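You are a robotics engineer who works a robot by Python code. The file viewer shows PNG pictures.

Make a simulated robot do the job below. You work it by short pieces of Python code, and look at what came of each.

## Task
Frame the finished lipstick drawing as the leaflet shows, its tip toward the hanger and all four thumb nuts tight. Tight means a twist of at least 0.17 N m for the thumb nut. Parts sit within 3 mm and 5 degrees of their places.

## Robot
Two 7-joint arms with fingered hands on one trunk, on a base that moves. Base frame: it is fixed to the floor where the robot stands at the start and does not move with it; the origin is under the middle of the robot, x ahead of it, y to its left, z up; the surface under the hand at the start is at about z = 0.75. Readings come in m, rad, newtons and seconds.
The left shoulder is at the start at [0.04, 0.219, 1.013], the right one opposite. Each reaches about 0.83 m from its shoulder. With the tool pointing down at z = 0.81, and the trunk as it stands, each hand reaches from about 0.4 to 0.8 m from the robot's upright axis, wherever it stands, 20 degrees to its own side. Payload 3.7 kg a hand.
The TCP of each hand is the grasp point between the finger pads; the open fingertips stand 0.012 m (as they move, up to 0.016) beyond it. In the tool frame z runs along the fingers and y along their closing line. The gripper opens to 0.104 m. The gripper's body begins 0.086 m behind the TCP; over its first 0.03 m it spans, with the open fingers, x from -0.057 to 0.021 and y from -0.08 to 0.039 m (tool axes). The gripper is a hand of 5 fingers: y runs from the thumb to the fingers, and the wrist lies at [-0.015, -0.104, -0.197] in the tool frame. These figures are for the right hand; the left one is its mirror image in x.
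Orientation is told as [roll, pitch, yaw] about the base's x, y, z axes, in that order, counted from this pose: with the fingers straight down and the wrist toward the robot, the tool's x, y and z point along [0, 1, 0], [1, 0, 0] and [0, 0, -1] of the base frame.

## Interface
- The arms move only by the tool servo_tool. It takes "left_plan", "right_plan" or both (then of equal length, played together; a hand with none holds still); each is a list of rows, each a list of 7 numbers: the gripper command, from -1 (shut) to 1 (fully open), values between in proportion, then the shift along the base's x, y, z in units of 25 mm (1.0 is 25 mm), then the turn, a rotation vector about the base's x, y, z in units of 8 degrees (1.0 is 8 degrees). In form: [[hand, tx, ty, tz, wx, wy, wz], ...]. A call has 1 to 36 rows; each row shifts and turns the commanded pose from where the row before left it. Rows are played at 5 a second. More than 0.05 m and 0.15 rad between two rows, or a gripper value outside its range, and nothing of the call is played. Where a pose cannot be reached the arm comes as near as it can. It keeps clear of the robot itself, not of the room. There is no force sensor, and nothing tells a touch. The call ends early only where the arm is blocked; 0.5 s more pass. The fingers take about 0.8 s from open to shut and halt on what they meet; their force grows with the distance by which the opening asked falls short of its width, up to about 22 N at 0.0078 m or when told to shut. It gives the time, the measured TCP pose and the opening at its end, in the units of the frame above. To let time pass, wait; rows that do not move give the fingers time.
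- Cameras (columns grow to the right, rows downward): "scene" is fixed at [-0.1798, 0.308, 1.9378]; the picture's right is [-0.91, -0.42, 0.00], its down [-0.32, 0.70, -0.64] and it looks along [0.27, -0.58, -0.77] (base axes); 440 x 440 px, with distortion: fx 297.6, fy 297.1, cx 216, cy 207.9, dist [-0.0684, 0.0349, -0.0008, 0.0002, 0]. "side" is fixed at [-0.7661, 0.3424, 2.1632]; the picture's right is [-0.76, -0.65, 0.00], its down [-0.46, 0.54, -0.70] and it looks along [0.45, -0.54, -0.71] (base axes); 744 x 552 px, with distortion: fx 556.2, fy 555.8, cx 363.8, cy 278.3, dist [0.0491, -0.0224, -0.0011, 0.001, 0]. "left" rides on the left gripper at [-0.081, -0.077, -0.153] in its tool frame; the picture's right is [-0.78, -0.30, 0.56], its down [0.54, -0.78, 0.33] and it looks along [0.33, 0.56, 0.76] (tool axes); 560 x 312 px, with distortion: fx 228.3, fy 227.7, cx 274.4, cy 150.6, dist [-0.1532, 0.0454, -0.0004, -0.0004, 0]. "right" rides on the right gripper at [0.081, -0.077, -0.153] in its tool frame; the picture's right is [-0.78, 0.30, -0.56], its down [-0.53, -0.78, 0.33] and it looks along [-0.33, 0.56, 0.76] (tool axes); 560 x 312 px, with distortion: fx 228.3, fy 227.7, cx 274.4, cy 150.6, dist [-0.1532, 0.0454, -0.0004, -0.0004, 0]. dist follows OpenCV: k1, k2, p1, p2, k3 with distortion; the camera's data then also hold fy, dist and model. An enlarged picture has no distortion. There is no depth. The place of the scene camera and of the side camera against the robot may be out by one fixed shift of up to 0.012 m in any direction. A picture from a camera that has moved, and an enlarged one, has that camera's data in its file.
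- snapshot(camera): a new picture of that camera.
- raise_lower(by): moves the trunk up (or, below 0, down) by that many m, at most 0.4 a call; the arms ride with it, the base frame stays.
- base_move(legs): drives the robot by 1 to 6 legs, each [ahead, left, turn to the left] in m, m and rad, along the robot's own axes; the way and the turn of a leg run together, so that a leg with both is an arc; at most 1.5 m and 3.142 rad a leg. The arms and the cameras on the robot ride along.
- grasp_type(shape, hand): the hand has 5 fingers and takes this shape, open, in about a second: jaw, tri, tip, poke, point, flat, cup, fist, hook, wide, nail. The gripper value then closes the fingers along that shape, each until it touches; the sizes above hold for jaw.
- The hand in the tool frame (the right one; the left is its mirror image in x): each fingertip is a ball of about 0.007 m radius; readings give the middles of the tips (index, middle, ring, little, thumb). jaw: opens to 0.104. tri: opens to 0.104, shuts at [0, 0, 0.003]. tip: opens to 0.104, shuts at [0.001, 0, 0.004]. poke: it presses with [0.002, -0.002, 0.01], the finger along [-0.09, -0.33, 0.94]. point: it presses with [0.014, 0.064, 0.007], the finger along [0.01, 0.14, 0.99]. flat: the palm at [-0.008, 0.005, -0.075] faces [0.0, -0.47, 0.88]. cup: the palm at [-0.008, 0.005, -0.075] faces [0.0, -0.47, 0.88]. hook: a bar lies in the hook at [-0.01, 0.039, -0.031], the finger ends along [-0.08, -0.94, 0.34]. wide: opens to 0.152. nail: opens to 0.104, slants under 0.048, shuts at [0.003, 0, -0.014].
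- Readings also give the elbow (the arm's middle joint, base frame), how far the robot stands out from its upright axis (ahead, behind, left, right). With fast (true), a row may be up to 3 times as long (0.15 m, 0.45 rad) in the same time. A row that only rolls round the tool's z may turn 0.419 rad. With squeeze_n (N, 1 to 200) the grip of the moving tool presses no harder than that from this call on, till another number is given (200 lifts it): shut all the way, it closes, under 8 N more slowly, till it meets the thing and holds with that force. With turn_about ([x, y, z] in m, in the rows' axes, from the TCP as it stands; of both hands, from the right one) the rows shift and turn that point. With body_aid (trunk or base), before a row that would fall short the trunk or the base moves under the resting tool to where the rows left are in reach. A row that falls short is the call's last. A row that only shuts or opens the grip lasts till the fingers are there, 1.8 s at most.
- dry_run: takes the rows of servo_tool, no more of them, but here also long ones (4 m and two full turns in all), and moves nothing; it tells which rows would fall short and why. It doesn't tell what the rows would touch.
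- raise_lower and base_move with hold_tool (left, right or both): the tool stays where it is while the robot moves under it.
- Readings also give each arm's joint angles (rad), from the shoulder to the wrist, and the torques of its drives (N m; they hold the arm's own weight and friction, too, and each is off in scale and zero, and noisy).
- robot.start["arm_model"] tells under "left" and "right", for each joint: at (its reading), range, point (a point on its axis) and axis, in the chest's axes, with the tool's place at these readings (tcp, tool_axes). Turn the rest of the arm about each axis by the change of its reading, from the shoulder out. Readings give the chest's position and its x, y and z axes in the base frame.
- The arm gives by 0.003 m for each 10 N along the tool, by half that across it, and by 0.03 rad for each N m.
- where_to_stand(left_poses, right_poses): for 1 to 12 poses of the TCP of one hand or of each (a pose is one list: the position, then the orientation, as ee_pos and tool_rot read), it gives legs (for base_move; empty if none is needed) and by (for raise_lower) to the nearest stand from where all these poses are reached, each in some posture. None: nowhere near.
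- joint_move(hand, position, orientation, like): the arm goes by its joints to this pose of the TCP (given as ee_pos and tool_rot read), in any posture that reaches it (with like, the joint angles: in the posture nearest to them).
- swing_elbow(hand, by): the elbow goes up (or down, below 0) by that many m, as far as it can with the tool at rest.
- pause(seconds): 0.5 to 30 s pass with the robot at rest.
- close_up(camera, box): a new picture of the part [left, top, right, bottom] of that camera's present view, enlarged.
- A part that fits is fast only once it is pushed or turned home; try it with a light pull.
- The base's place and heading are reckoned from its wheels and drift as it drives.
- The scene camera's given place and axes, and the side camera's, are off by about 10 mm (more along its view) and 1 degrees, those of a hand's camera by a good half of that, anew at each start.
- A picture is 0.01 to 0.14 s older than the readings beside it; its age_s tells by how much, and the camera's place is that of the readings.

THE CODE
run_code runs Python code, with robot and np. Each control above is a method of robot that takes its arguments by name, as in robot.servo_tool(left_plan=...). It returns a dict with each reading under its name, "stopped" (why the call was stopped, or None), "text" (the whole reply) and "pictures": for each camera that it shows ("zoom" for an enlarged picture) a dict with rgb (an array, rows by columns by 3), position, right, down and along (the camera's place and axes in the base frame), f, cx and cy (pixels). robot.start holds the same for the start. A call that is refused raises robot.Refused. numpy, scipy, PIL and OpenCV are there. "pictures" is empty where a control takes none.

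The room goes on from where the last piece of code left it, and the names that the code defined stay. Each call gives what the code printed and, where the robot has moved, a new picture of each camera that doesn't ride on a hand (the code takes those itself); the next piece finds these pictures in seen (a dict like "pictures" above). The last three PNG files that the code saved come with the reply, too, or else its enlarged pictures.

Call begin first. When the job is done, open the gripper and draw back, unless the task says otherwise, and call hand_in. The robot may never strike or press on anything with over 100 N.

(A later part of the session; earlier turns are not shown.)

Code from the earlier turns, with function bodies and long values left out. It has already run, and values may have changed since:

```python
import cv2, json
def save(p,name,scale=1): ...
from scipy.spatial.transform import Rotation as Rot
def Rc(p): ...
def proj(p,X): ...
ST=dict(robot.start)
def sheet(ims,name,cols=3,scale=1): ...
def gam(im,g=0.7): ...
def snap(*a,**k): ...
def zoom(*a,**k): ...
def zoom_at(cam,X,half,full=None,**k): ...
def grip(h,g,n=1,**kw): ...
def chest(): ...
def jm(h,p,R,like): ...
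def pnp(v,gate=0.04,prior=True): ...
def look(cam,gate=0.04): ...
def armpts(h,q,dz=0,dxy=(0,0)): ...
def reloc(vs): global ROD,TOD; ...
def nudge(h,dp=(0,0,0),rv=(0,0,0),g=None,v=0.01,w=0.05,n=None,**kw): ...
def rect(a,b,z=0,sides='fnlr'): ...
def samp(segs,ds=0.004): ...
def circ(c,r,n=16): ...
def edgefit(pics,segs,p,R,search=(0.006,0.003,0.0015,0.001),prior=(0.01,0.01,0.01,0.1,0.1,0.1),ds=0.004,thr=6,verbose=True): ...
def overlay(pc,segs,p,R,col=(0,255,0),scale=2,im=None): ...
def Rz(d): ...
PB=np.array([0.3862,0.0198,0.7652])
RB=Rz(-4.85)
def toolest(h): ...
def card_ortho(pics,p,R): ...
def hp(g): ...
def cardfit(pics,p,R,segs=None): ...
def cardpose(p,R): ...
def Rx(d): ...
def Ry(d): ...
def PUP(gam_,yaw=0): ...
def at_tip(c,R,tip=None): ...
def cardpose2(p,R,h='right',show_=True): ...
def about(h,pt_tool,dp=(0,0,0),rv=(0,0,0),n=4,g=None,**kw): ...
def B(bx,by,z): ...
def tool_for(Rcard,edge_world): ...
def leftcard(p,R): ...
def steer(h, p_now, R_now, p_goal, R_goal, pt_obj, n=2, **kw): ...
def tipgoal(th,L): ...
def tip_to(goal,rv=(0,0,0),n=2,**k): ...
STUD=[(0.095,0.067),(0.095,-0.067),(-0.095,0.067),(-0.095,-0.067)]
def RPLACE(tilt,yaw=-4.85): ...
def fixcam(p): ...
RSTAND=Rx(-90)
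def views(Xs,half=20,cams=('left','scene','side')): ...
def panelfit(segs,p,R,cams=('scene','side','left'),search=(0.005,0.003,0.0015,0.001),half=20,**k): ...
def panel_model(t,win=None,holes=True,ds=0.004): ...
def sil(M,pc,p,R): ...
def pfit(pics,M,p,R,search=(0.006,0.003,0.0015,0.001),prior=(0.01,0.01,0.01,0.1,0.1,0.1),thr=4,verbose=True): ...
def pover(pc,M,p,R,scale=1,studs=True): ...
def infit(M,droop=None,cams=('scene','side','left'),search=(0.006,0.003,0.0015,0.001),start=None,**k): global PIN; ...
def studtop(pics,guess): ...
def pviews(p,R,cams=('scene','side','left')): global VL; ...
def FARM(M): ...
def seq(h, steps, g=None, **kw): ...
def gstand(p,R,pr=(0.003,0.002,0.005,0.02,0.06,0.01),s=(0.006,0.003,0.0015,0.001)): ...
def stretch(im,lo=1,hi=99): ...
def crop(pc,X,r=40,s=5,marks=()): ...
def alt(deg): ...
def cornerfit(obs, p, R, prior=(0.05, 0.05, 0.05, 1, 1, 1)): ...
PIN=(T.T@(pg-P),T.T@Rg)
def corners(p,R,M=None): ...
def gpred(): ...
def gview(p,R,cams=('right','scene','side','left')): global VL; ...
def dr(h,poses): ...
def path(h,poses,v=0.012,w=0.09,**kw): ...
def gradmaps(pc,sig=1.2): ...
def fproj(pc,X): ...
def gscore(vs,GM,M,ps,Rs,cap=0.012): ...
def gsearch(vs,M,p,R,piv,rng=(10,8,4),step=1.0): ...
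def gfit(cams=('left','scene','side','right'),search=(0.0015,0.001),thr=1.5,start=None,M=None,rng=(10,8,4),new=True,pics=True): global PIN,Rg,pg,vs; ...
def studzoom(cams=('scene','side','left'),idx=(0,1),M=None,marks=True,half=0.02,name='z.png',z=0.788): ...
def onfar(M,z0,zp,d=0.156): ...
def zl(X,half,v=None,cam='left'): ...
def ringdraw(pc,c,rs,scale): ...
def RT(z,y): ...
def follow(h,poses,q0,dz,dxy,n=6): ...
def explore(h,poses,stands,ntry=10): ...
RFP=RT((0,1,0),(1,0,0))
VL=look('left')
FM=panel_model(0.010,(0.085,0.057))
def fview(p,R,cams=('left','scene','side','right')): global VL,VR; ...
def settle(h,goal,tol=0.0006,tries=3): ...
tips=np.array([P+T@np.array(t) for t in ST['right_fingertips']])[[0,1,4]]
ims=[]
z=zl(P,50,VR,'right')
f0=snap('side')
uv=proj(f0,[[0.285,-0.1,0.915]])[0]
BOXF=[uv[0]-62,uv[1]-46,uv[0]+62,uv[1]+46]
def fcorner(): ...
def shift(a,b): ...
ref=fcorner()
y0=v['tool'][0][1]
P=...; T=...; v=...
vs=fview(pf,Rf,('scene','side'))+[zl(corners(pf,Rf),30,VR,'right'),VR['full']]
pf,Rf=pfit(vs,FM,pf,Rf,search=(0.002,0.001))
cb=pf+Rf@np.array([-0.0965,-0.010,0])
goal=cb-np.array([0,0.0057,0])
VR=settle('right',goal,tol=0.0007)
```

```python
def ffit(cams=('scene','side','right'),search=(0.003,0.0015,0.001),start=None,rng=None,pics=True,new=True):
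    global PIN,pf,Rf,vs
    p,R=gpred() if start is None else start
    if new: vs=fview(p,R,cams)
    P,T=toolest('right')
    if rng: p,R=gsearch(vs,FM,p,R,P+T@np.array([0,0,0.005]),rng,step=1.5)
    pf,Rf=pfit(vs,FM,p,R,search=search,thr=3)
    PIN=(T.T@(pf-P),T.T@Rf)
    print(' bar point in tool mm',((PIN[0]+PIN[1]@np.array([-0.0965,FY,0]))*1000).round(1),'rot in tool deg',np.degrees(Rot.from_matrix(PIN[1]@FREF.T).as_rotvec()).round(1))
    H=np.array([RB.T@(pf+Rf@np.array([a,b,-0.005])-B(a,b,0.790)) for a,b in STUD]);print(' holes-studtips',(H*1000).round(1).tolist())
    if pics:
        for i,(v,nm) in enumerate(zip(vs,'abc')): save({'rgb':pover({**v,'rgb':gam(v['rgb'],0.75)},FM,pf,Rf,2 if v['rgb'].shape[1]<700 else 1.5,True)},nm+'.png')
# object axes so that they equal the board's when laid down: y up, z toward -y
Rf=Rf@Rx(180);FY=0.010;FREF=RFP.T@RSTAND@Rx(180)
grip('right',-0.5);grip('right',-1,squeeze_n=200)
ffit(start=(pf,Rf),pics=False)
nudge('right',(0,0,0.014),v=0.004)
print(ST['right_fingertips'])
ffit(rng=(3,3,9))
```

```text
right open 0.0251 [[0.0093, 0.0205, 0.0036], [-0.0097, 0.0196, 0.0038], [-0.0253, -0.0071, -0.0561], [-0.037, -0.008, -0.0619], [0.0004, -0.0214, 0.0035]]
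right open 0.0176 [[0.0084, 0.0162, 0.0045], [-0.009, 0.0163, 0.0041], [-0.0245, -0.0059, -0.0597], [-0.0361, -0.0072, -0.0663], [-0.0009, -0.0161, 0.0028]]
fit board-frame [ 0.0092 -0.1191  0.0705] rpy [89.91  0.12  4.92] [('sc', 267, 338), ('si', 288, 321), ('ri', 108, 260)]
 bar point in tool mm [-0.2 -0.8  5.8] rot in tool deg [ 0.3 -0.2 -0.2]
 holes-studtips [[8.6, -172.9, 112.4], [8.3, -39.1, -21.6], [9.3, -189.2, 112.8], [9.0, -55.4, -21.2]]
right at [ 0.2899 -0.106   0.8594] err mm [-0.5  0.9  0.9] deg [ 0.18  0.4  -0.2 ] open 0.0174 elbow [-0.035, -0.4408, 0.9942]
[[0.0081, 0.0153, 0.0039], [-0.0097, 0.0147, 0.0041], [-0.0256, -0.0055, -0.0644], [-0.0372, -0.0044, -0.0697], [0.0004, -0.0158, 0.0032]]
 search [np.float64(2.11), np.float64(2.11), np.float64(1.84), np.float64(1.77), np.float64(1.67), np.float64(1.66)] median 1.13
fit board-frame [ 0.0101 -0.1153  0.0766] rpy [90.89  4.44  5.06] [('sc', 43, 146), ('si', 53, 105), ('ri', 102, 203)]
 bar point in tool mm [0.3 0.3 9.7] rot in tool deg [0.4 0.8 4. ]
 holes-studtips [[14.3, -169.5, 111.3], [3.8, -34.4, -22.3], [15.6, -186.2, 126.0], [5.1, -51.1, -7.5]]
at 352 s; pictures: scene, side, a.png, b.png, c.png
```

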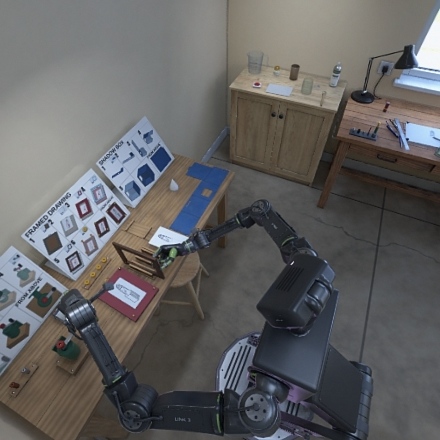

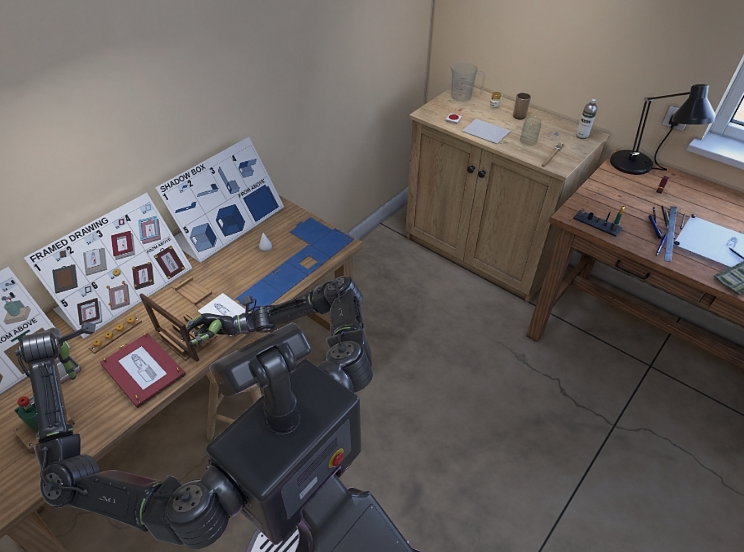

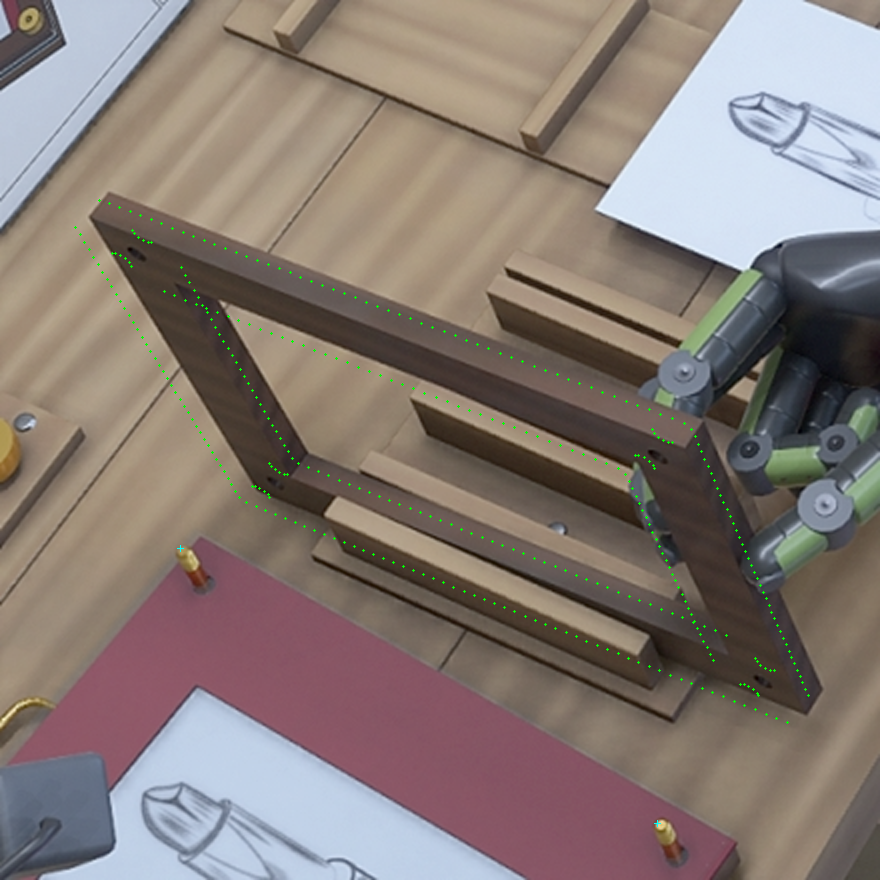

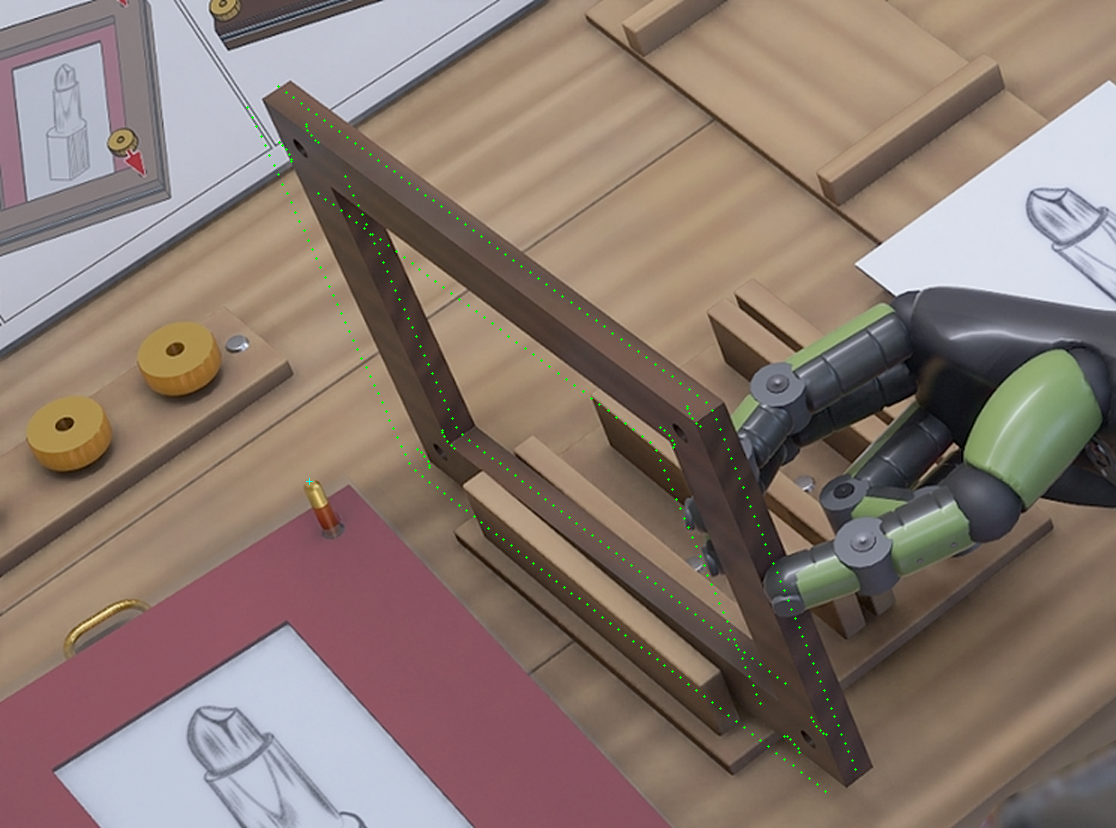

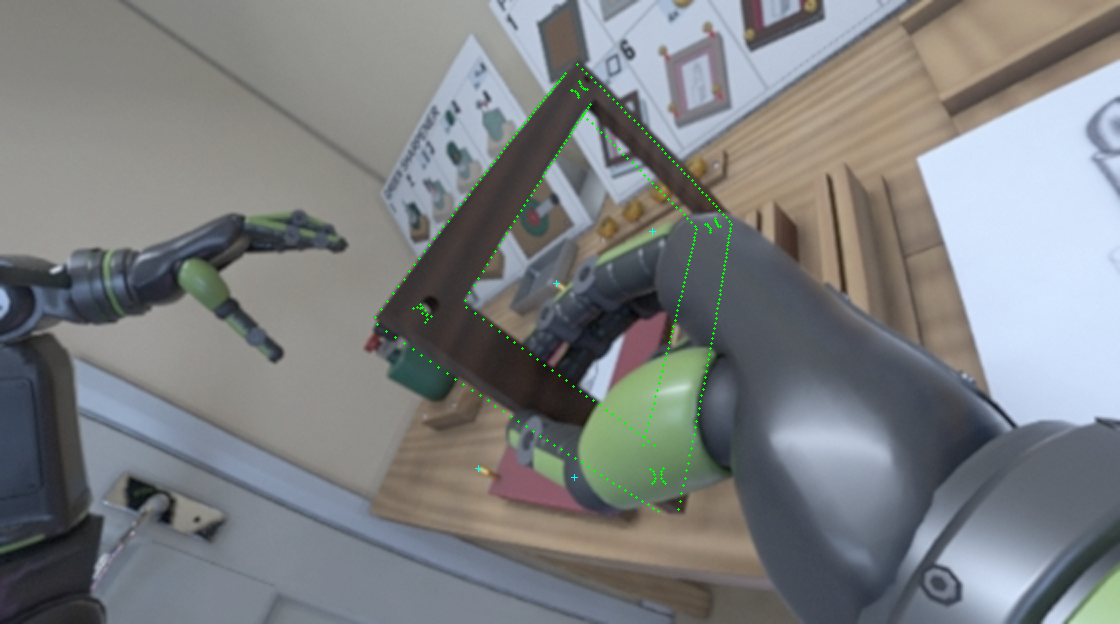

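```python
def gscore(vs,GM,M,ps,Rs,cap=0.012):
    Tn=M['T'];S=np.zeros(len(ps));Tw=np.einsum('nij,kj->nki',Rs,Tn);k0=len(ps)//2
    if M['t']>0.005: cap=0.05
    for pc,(gx,gy) in zip(vs,GM):
        X=sil(M,pc,ps[k0],Rs[k0]);Xw=np.einsum('nij,kj->nki',Rs,X)+ps[:,None]
        uv=fproj(pc,Xw);t=fproj(pc,Xw+0.001*Tw)-uv;t/=np.linalg.norm(t,axis=-1,keepdims=True)+1e-9
        H,W=gx.shape[:2];u=np.round(uv[...,0]).astype(int);w=np.round(uv[...,1]).astype(int);ok=(u>=0)&(u<W)&(w>=0)&(w<H);u=np.clip(u,0,W-1);w=np.clip(w,0,H-1)
        a=gx[w,u];b=gy[w,u];gn=np.linalg.norm(-t[...,1,None]*a+t[...,0,None]*b,axis=-1);gt=np.linalg.norm(t[...,0,None]*a+t[...,1,None]*b,axis=-1)
        S+=(np.clip(gn-2*gt,0,cap)*ok).mean(1)/cap
    return S
st=(pf-np.array([0,0.004,0]),Rf)
ffit(start=st,rng=(3,3,3),new=False)
for win in [(0.085,0.057),(0.086,0.058),(0.087,0.059),(0.088,0.060)]:
    M=panel_model(0.010,win);print(win,gscore(vs[:2],[gradmaps(v,1.0) for v in vs[:2]],M,pf[None],Rf[None]))
```

```text
search [np.float64(1.96), np.float64(1.96), np.float64(1.96), np.float64(1.96), np.float64(1.93), np.float64(1.55)] median 0.92
fit board-frame [ 0.008  -0.1196  0.0769] rpy [90.42  4.48  4.86] [('sc', 278, 320), ('si', 290, 320), ('ri', 75, 241)]
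 bar point in tool mm [ 0.6 -2.1  6. ] rot in tool deg [0.3 0.3 4. ]
 holes-studtips [[12.2, -173.6, 111.5], [1.7, -39.5, -22.1], [13.4, -189.6, 126.3], [2.9, -55.6, -7.3]]
(0.085, 0.057) [1.5141]
(0.086, 0.058) [1.514]
(0.087, 0.059) [1.4629]
(0.088, 0.06) [1.2294]
at 352 s; pictures: a.png, b.png, c.png
```

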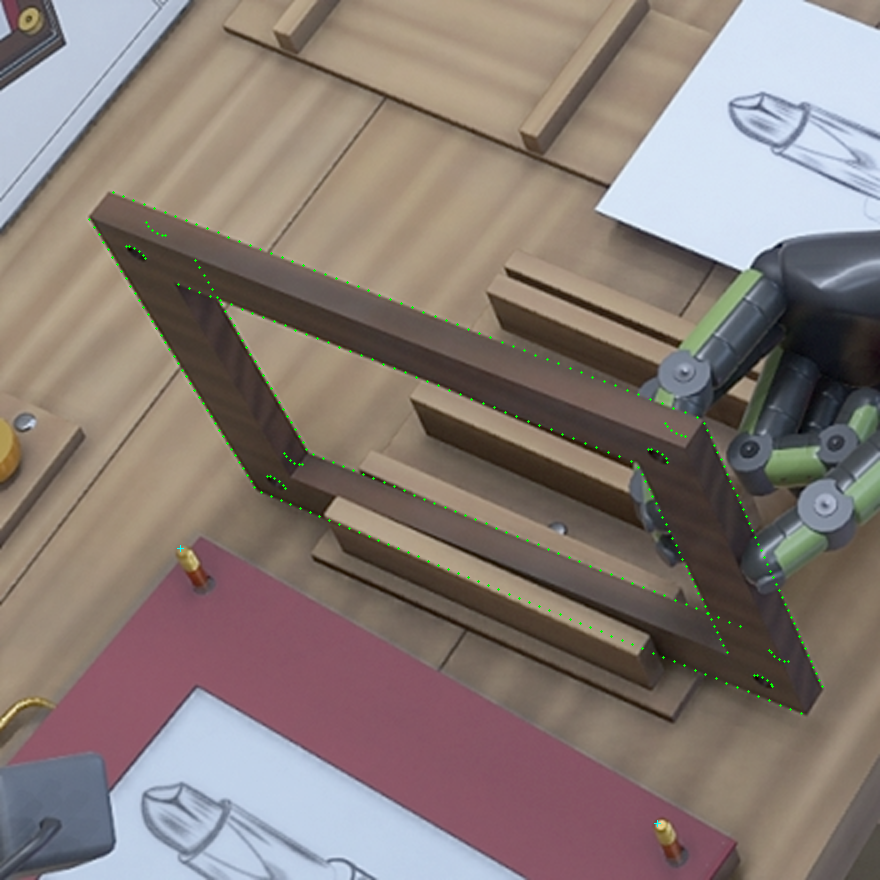

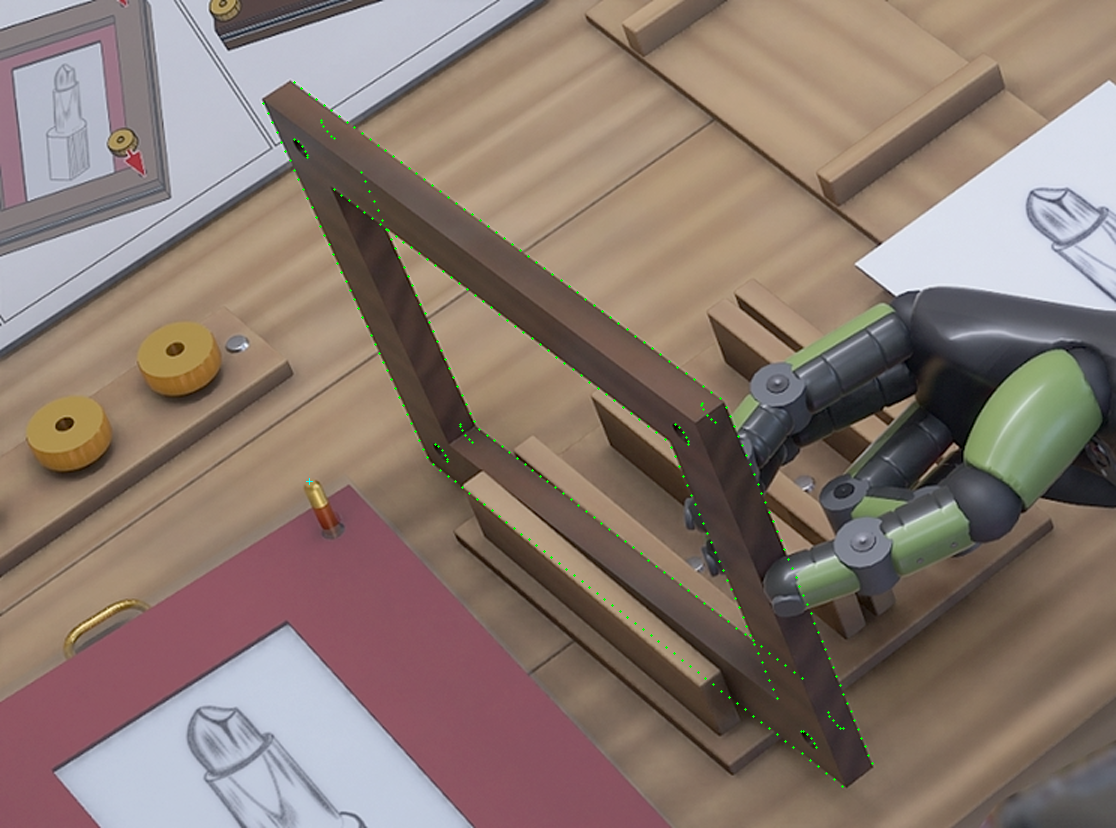

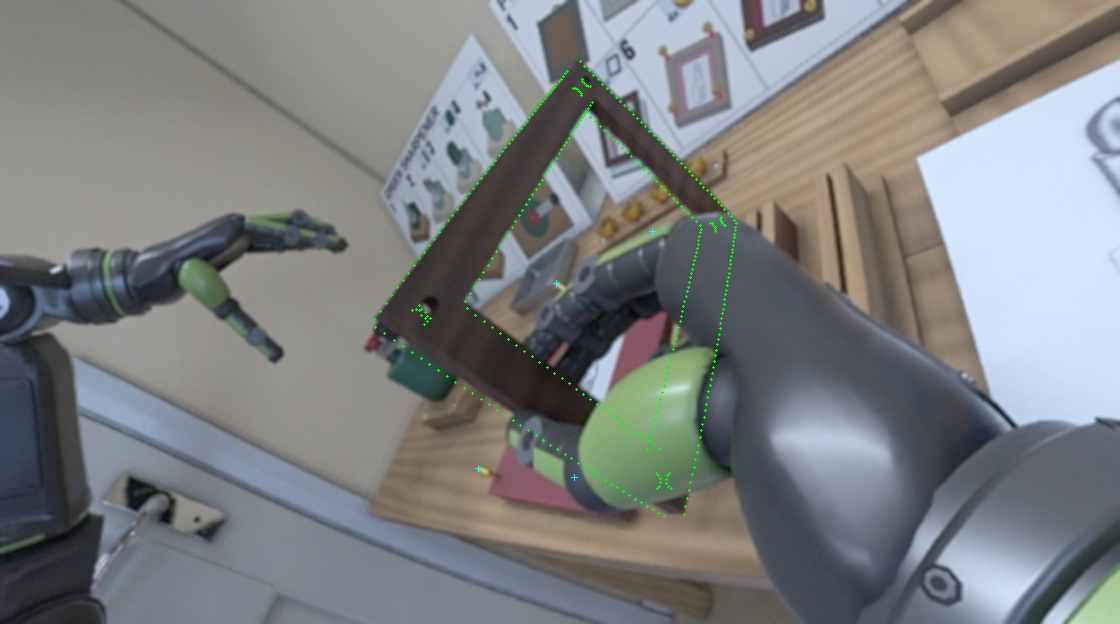

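```python
FM=panel_model(0.010,(0.086,0.058))
def fview(p,R,cams=('left','scene','side','right')):
    global VL,VR
    Xs=np.vstack([corners(p,R)]+([np.array([B(a,b,0.78) for a,b in STUD])] if abs(p[1]-PB[1])<0.05 and p[2]<0.88 else []));o=[]
    for c in cams:
        if c=='left': VL=look('left');o.append(zl(Xs,60))
        elif c=='right': o.append(zoom('right',[110,0,420,290]))
        else: o.append(zoom_at(c,Xs,20))
    return o
nudge('right',(0,0,0.014),v=0.005)
print(ST['right_fingertips'])
ffit(rng=(3,3,6))
```

```text
right at [ 0.2907 -0.1061  0.8735] err mm [0.3 0.8 1. ] deg [ 0.18  0.52 -0.2 ] open 0.0168 elbow [-0.0367, -0.4444, 1.0013]
[[0.0083, 0.017, 0.0045], [-0.0076, 0.0154, 0.0036], [-0.0243, -0.0035, -0.0653], [-0.0372, -0.0055, -0.0713], [0.002, -0.0157, 0.0035]]
 search [np.float64(1.99), np.float64(1.99), np.float64(1.99), np.float64(1.98), np.float64(1.97), np.float64(1.91)] median 0.85
fit board-frame [ 0.0073 -0.1198  0.0865] rpy [90.16  7.9   4.83] [('sc', 298, 335), ('si', 299, 316), ('ri', 143, 252)]
 bar point in tool mm [ 0.9 -1.4  6.1] rot in tool deg [ 0.2 -0.   7.4]
 holes-studtips [[14.8, -173.3, 115.0], [-3.6, -40.5, -17.7], [17.3, -189.2, 141.2], [-1.1, -56.4, 8.4]]
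at 352 s; pictures: scene, side, a.png, b.png, c.png
```

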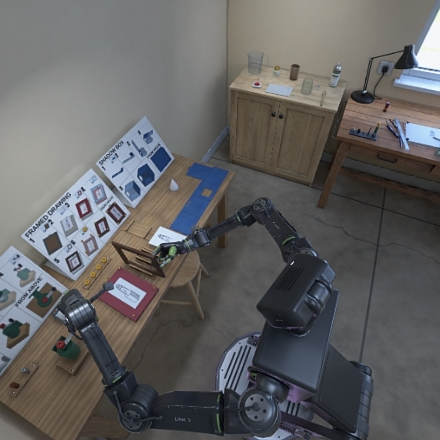

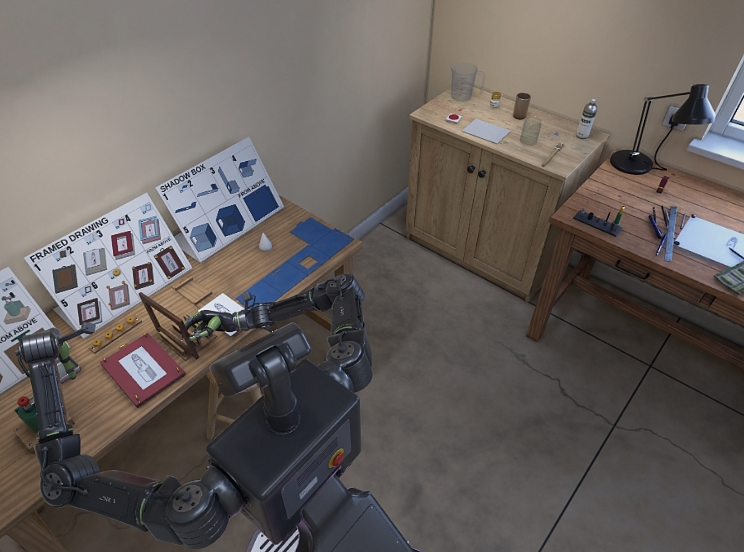

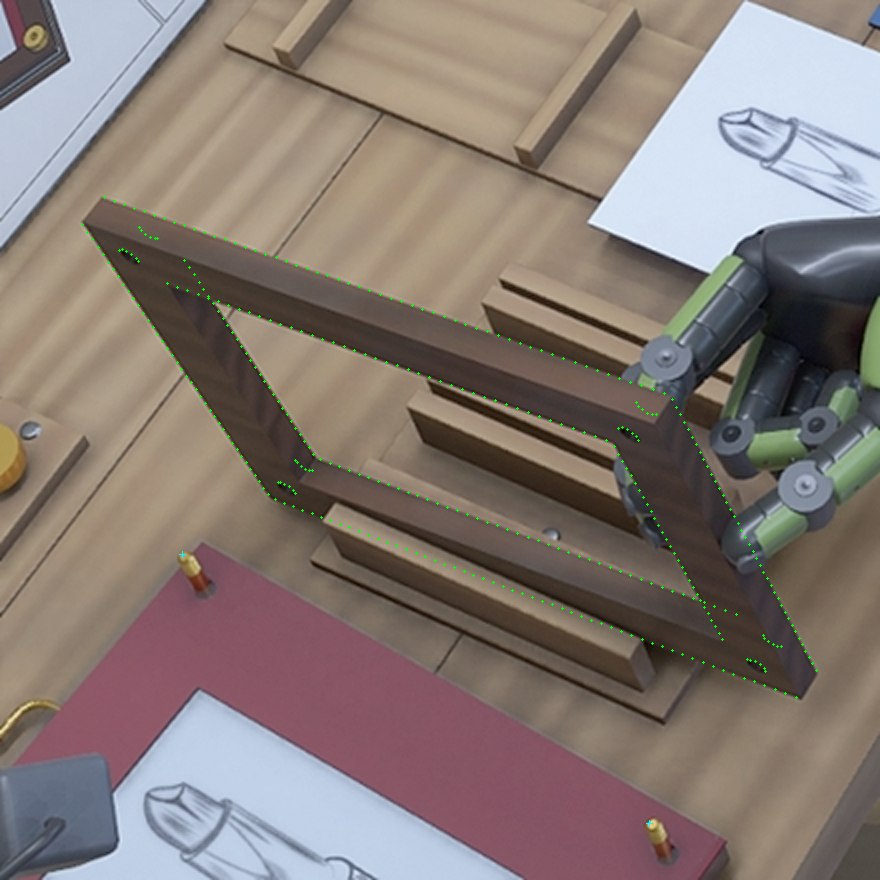

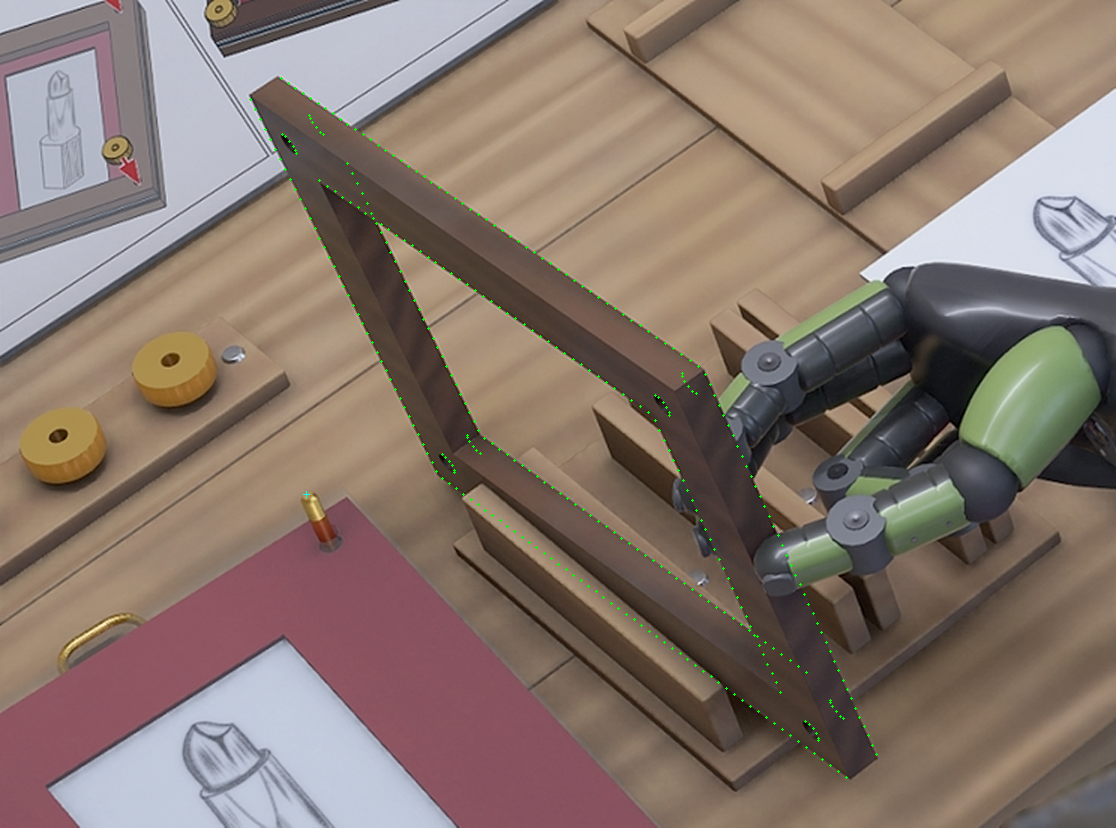

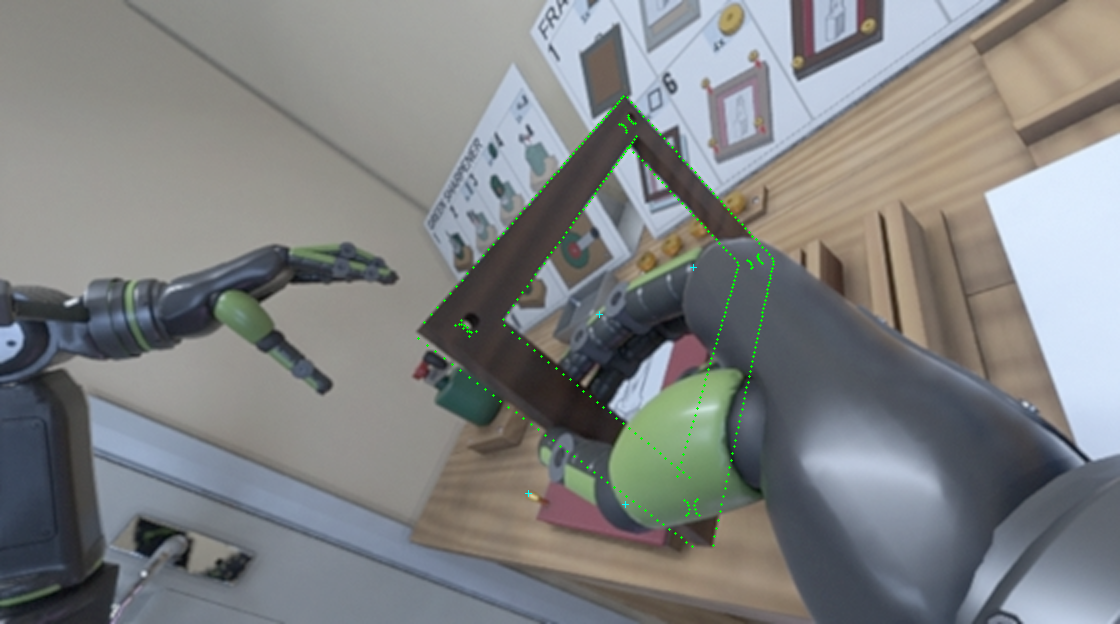

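```python
def RFR(phi,tilt=-7,yaw=0): return Rz(yaw)@Ry(tilt)@Rx(-phi)@RFP
path('right',[((0.290,-0.1065,0.885),RFR(0,-7)),((0.290,-0.1065,0.903),RFR(0,-7))],v=0.008,w=0.05)
ffit(rng=(3,3,4),pics=False)
assert corners(pf,Rf)[:,2].min()>0.80
path('right',[((0.290,0.0,0.903),RFR(8,-7,-2)),((0.291,0.03,0.885),RFR(45,-7,-4))],v=0.015,w=0.1)
print(ST['right_fingertips'],ST['right_joint angles'])
ffit(rng=(6,8,6))
print(corners(pf,Rf))
```

```text
right 6 rows; at [ 0.2899 -0.1047  0.905 ] err [-0.1  1.8  2. ] [ 0.13  0.24 -0.18] open 0.0168 elbow [-0.037, -0.4513, 1.0036]
 search [np.float64(2.05), np.float64(2.05), np.float64(2.04), np.float64(2.02), np.float64(2.01), np.float64(1.84)] median 0.9
fit board-frame [ 0.0096 -0.1187  0.1329] rpy [89.15 -2.25  5.3 ] [('sc', 312, 336), ('si', 322, 338), ('ri', 131, 255)]
 bar point in tool mm [ 0.3 -1.1  5.5] rot in tool deg [ 0.7 -1.   4.5]
 holes-studtips [[5.9, -171.2, 178.7], [11.3, -38.7, 44.9], [6.9, -188.7, 171.3], [12.3, -56.2, 37.4]]
right 15 rows; at [0.2897 0.0312 0.8858] err [-1.3  1.2  0.8] [ 0.03 -0.11 -0.09] open 0.0169 elbow [0.0034, -0.3521, 0.9286]
[[0.0092, 0.0161, 0.0046], [-0.0097, 0.0155, 0.0042], [-0.0243, -0.0035, -0.0653], [-0.0372, -0.0055, -0.0713], [-0.0017, -0.0169, 0.0018]] [1.014, 0.483, -1.065, 1.738, 0.613, -0.888, 1.482]
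 search [np.float64(1.87), np.float64(1.86), np.float64(1.86), np.float64(1.86), np.float64(1.85), np.float64(1.75)] median 0.57
fit board-frame [0.0013 0.0102 0.1168] rpy [45.54 -4.99  6.15] [('sc', 236, 338), ('si', 276, 302), ('ri', 99, 280)]
 bar point in tool mm [-1.9  0.4  6.5] rot in tool deg [ 5.3  1.1 -2.3]
 holes-studtips [[-8.8, 3.1, 144.5], [9.5, 44.7, 49.2], [-7.0, -17.1, 127.9], [11.3, 24.4, 32.6]]
[[ 0.4897  0.0882  0.9483]
 [ 0.5022 -0.0236  0.8346]
 [ 0.2746  0.0833  0.9295]
 [ 0.2871 -0.0285  0.8158]]
at 358 s; pictures: scene, side, a.png, b.png, c.png
```

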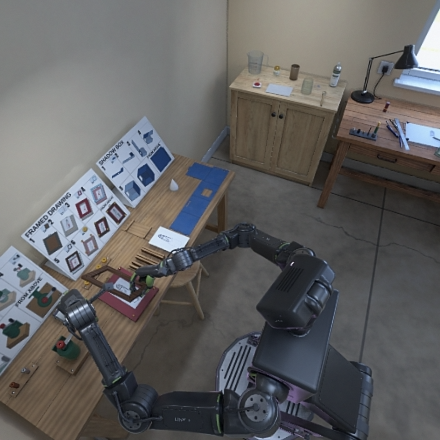

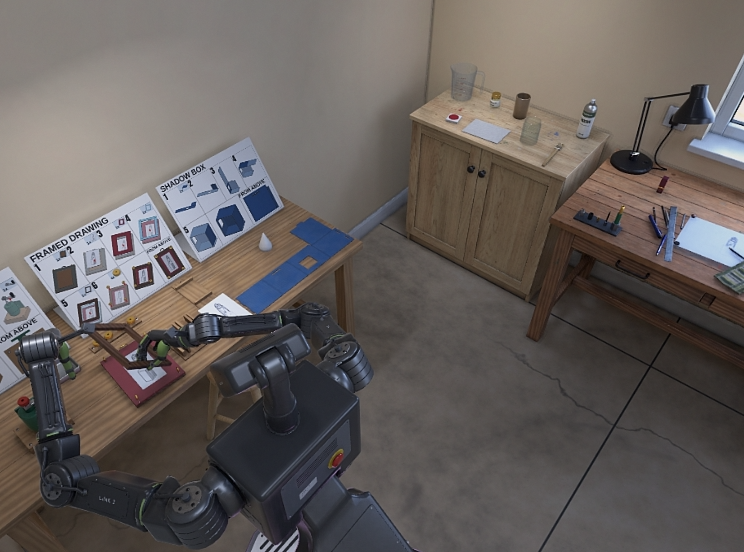

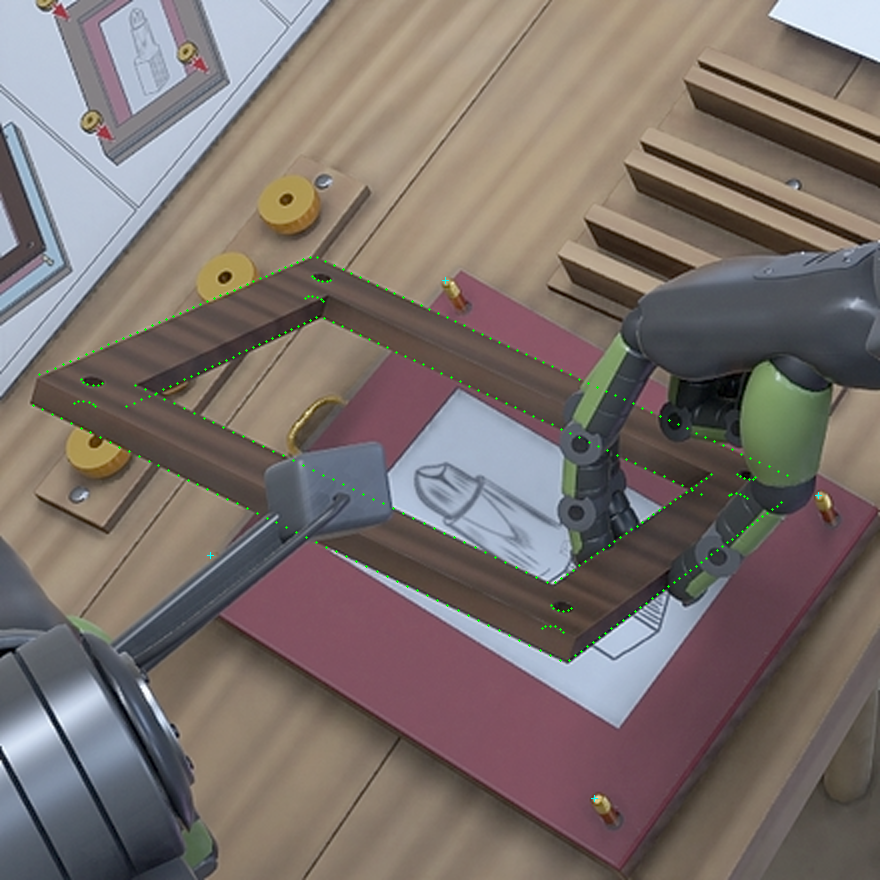

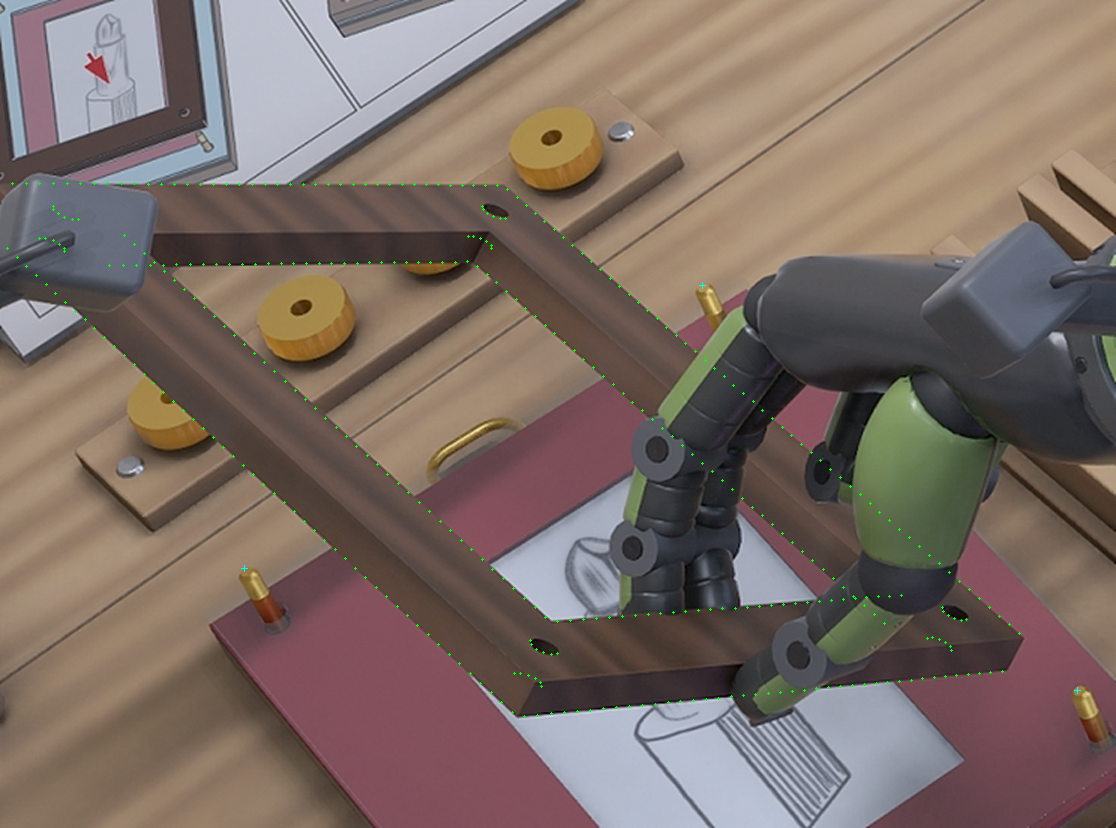

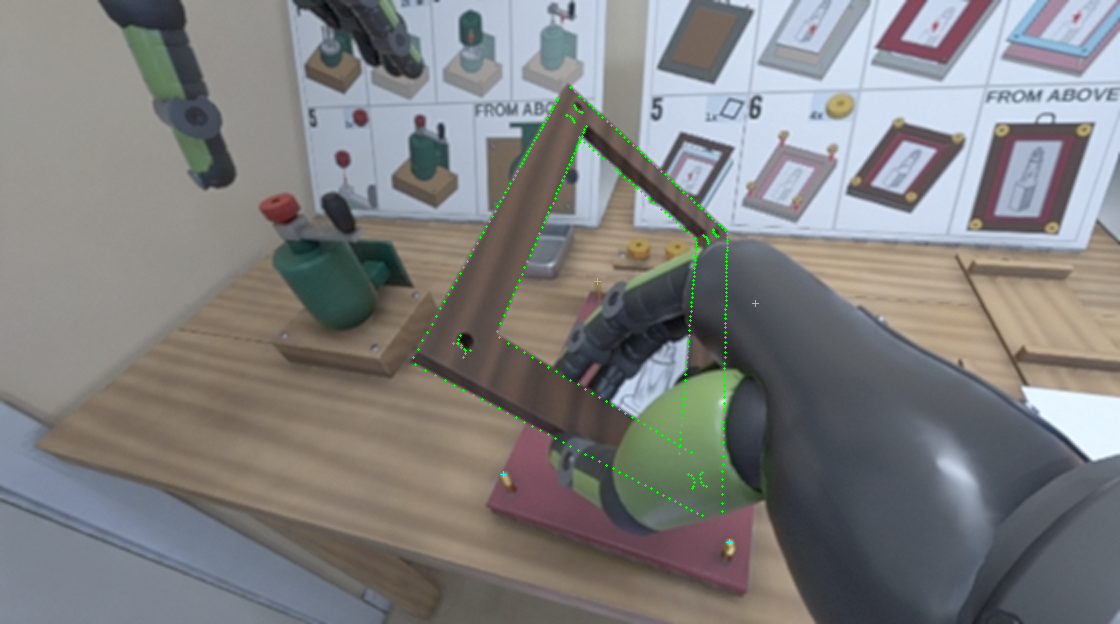

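```python
pN=B(-0.0965,0.0115,0.818)
path('right',[((pN[0],pN[1],0.85),RFR(72,-7,-5.5)),(pN,RFR(90,-7,-5.5))],v=0.015,w=0.1)
print(ST['right_fingertips'],ST['right_joint angles'])
ffit(rng=(4.5,6,7.5),cams=('left','scene','side','right'))
```

```text
right 9 rows; at [0.291  0.0412 0.8198] err [0.  1.8 1.8] [ 0.06  0.06 -0.19] open 0.0168 elbow [0.055, -0.2357, 0.9816]
[[0.0092, 0.0161, 0.0046], [-0.0106, 0.0159, 0.005], [-0.0243, -0.0035, -0.0653], [-0.0372, -0.0055, -0.0713], [-0.0002, -0.0161, 0.0019]] [1.251, 0.115, -1.382, 1.436, 0.48, -1.506, 1.367]
pnp inl 244 / 279 corr [-0.6 -0.3 -0.6  0.2  0.4 -0.2] sd [0.25 0.32 0.43 0.35 0.93 0.54]
 tool by vision [0.3821 0.1784 0.9795] [  0.06  -5.01 -15.  ]  read [0.3826 0.1787 0.9798]
 search [np.float64(2.38), np.float64(2.37), np.float64(2.37), np.float64(2.29), np.float64(2.11), np.float64(2.11)] median 1.06
fit board-frame [-0.0004  0.0038  0.0512] rpy [ 2.15 -1.26  0.17] [('le', 199, 300), ('sc', 139, 332), ('si', 163, 279), ('ri', 118, 290)]
 bar point in tool mm [-0.3 -0.2  5.5] rot in tool deg [ 5.8  2.1 -0.9]
 holes-studtips [[-0.6, 4.2, 26.0], [-0.1, 4.3, 21.0], [-0.5, 3.7, 21.8], [-0.0, 3.8, 16.8]]
at 360 s; pictures: scene, side, a.png, b.png, c.png
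```

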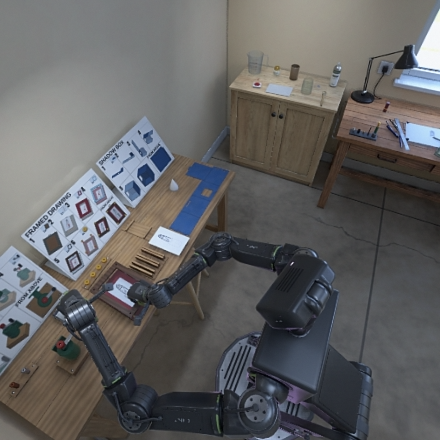

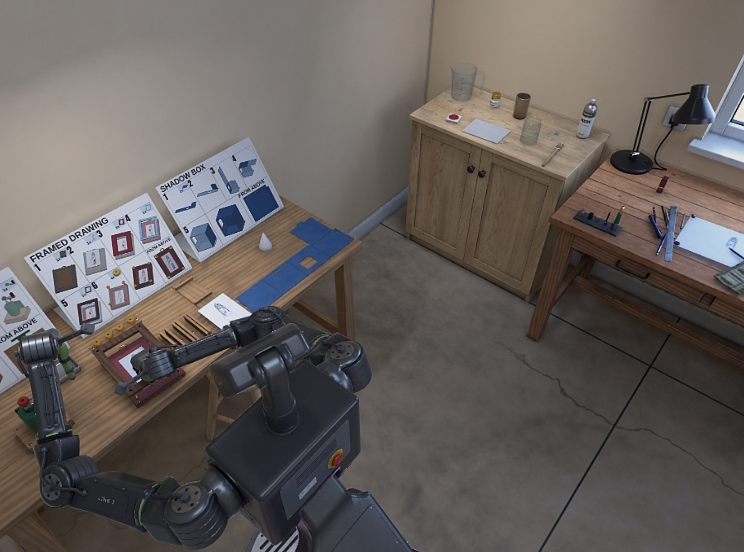

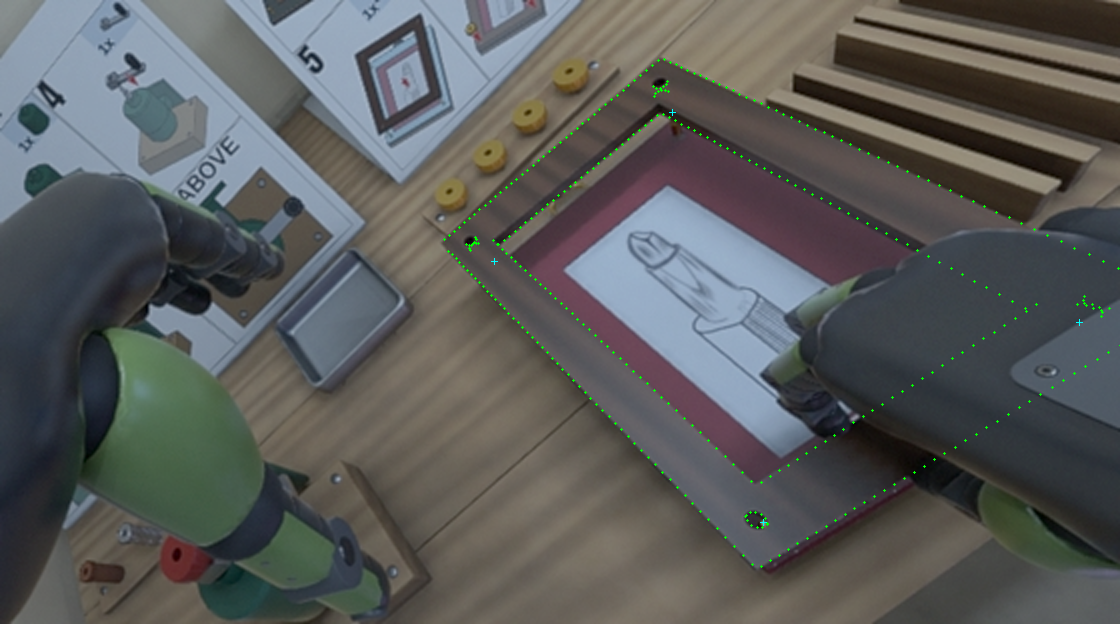

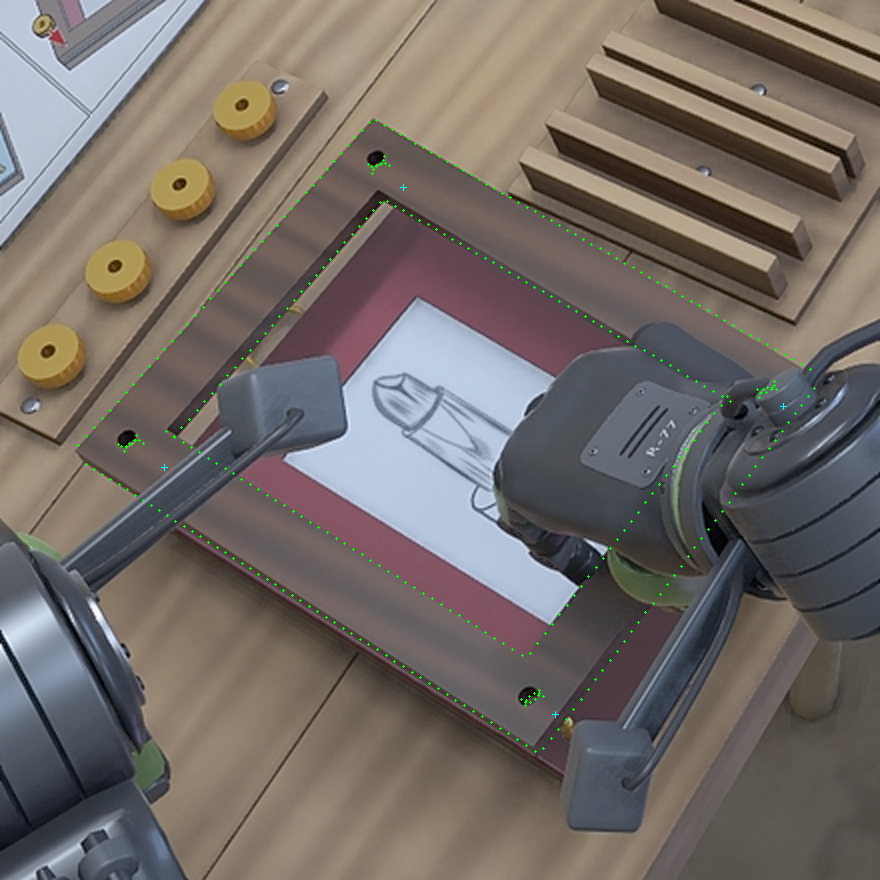

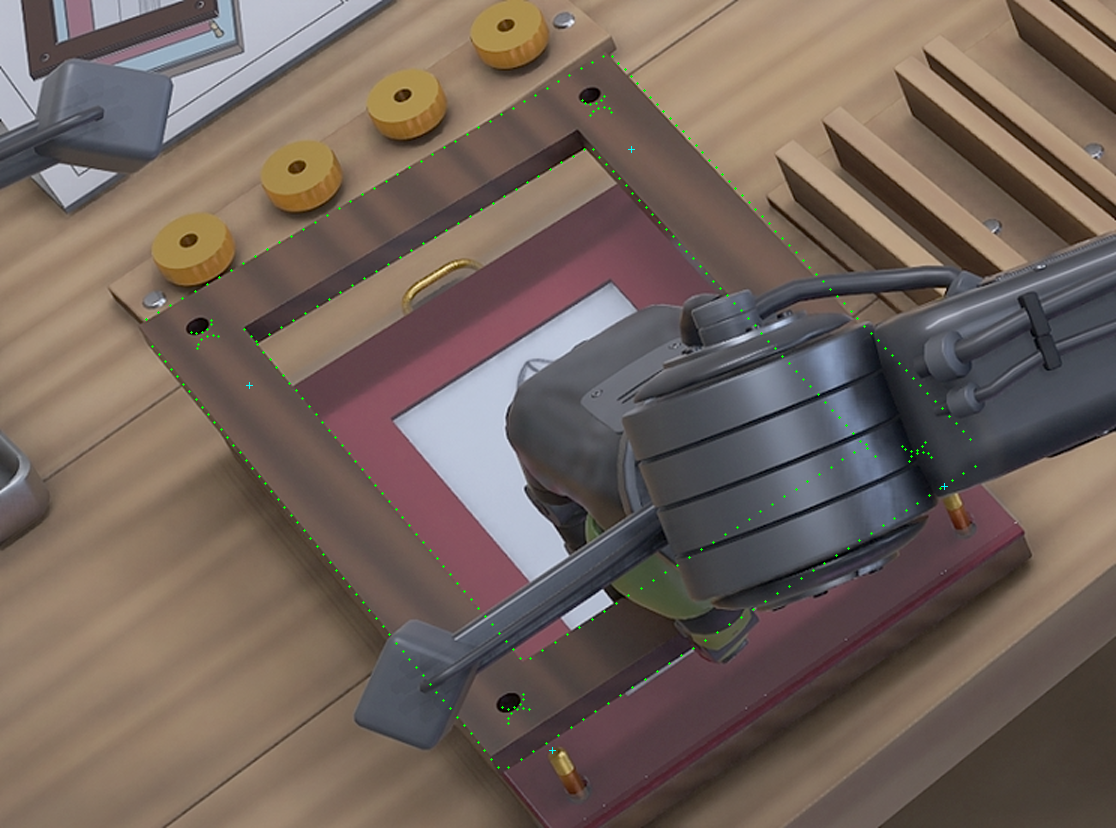

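```python
VR=look('right');ZS={}
ims=[]
for i in (2,3):
    X=B(*STUD[i],0.790)
    for c in ('right','side','scene'):
        z=zl(X,47,VR,'right') if c=='right' else zoom_at(c,X[None],62 if c=='side' else 37)
        dep=(X-z['position'])@Rc(z)[:,2];r=int(0.012*z['f']/dep);ZS[i,c]=(z,r)
        ring=np.array([X+[0.00165*np.cos(a),0.00165*np.sin(a),0] for a in np.arange(4)*np.pi/2])
        ims.append(cv2.resize(crop(z,X,r,200/r,marks=[(ring,(0,255,0))]),(400,400)))
sheet(ims,'z.png',3)
import os;print(os.path.exists('y.png'))
save({'rgb':pover(VR['full'],FM,pf,Rf,2)},'c.png')
```

```text
pnp inl 264 / 348 corr [-0.4  0.9  0.   0.1 -0.2  1. ] sd [0.22 0.2  0.31 0.24 0.61 0.43]
 tool by vision [0.2901 0.0428 0.8201] [ 0.12 -7.02 -5.68]  read [0.291  0.0412 0.8198]
True
at 360 s; pictures: z.png, c.png
```

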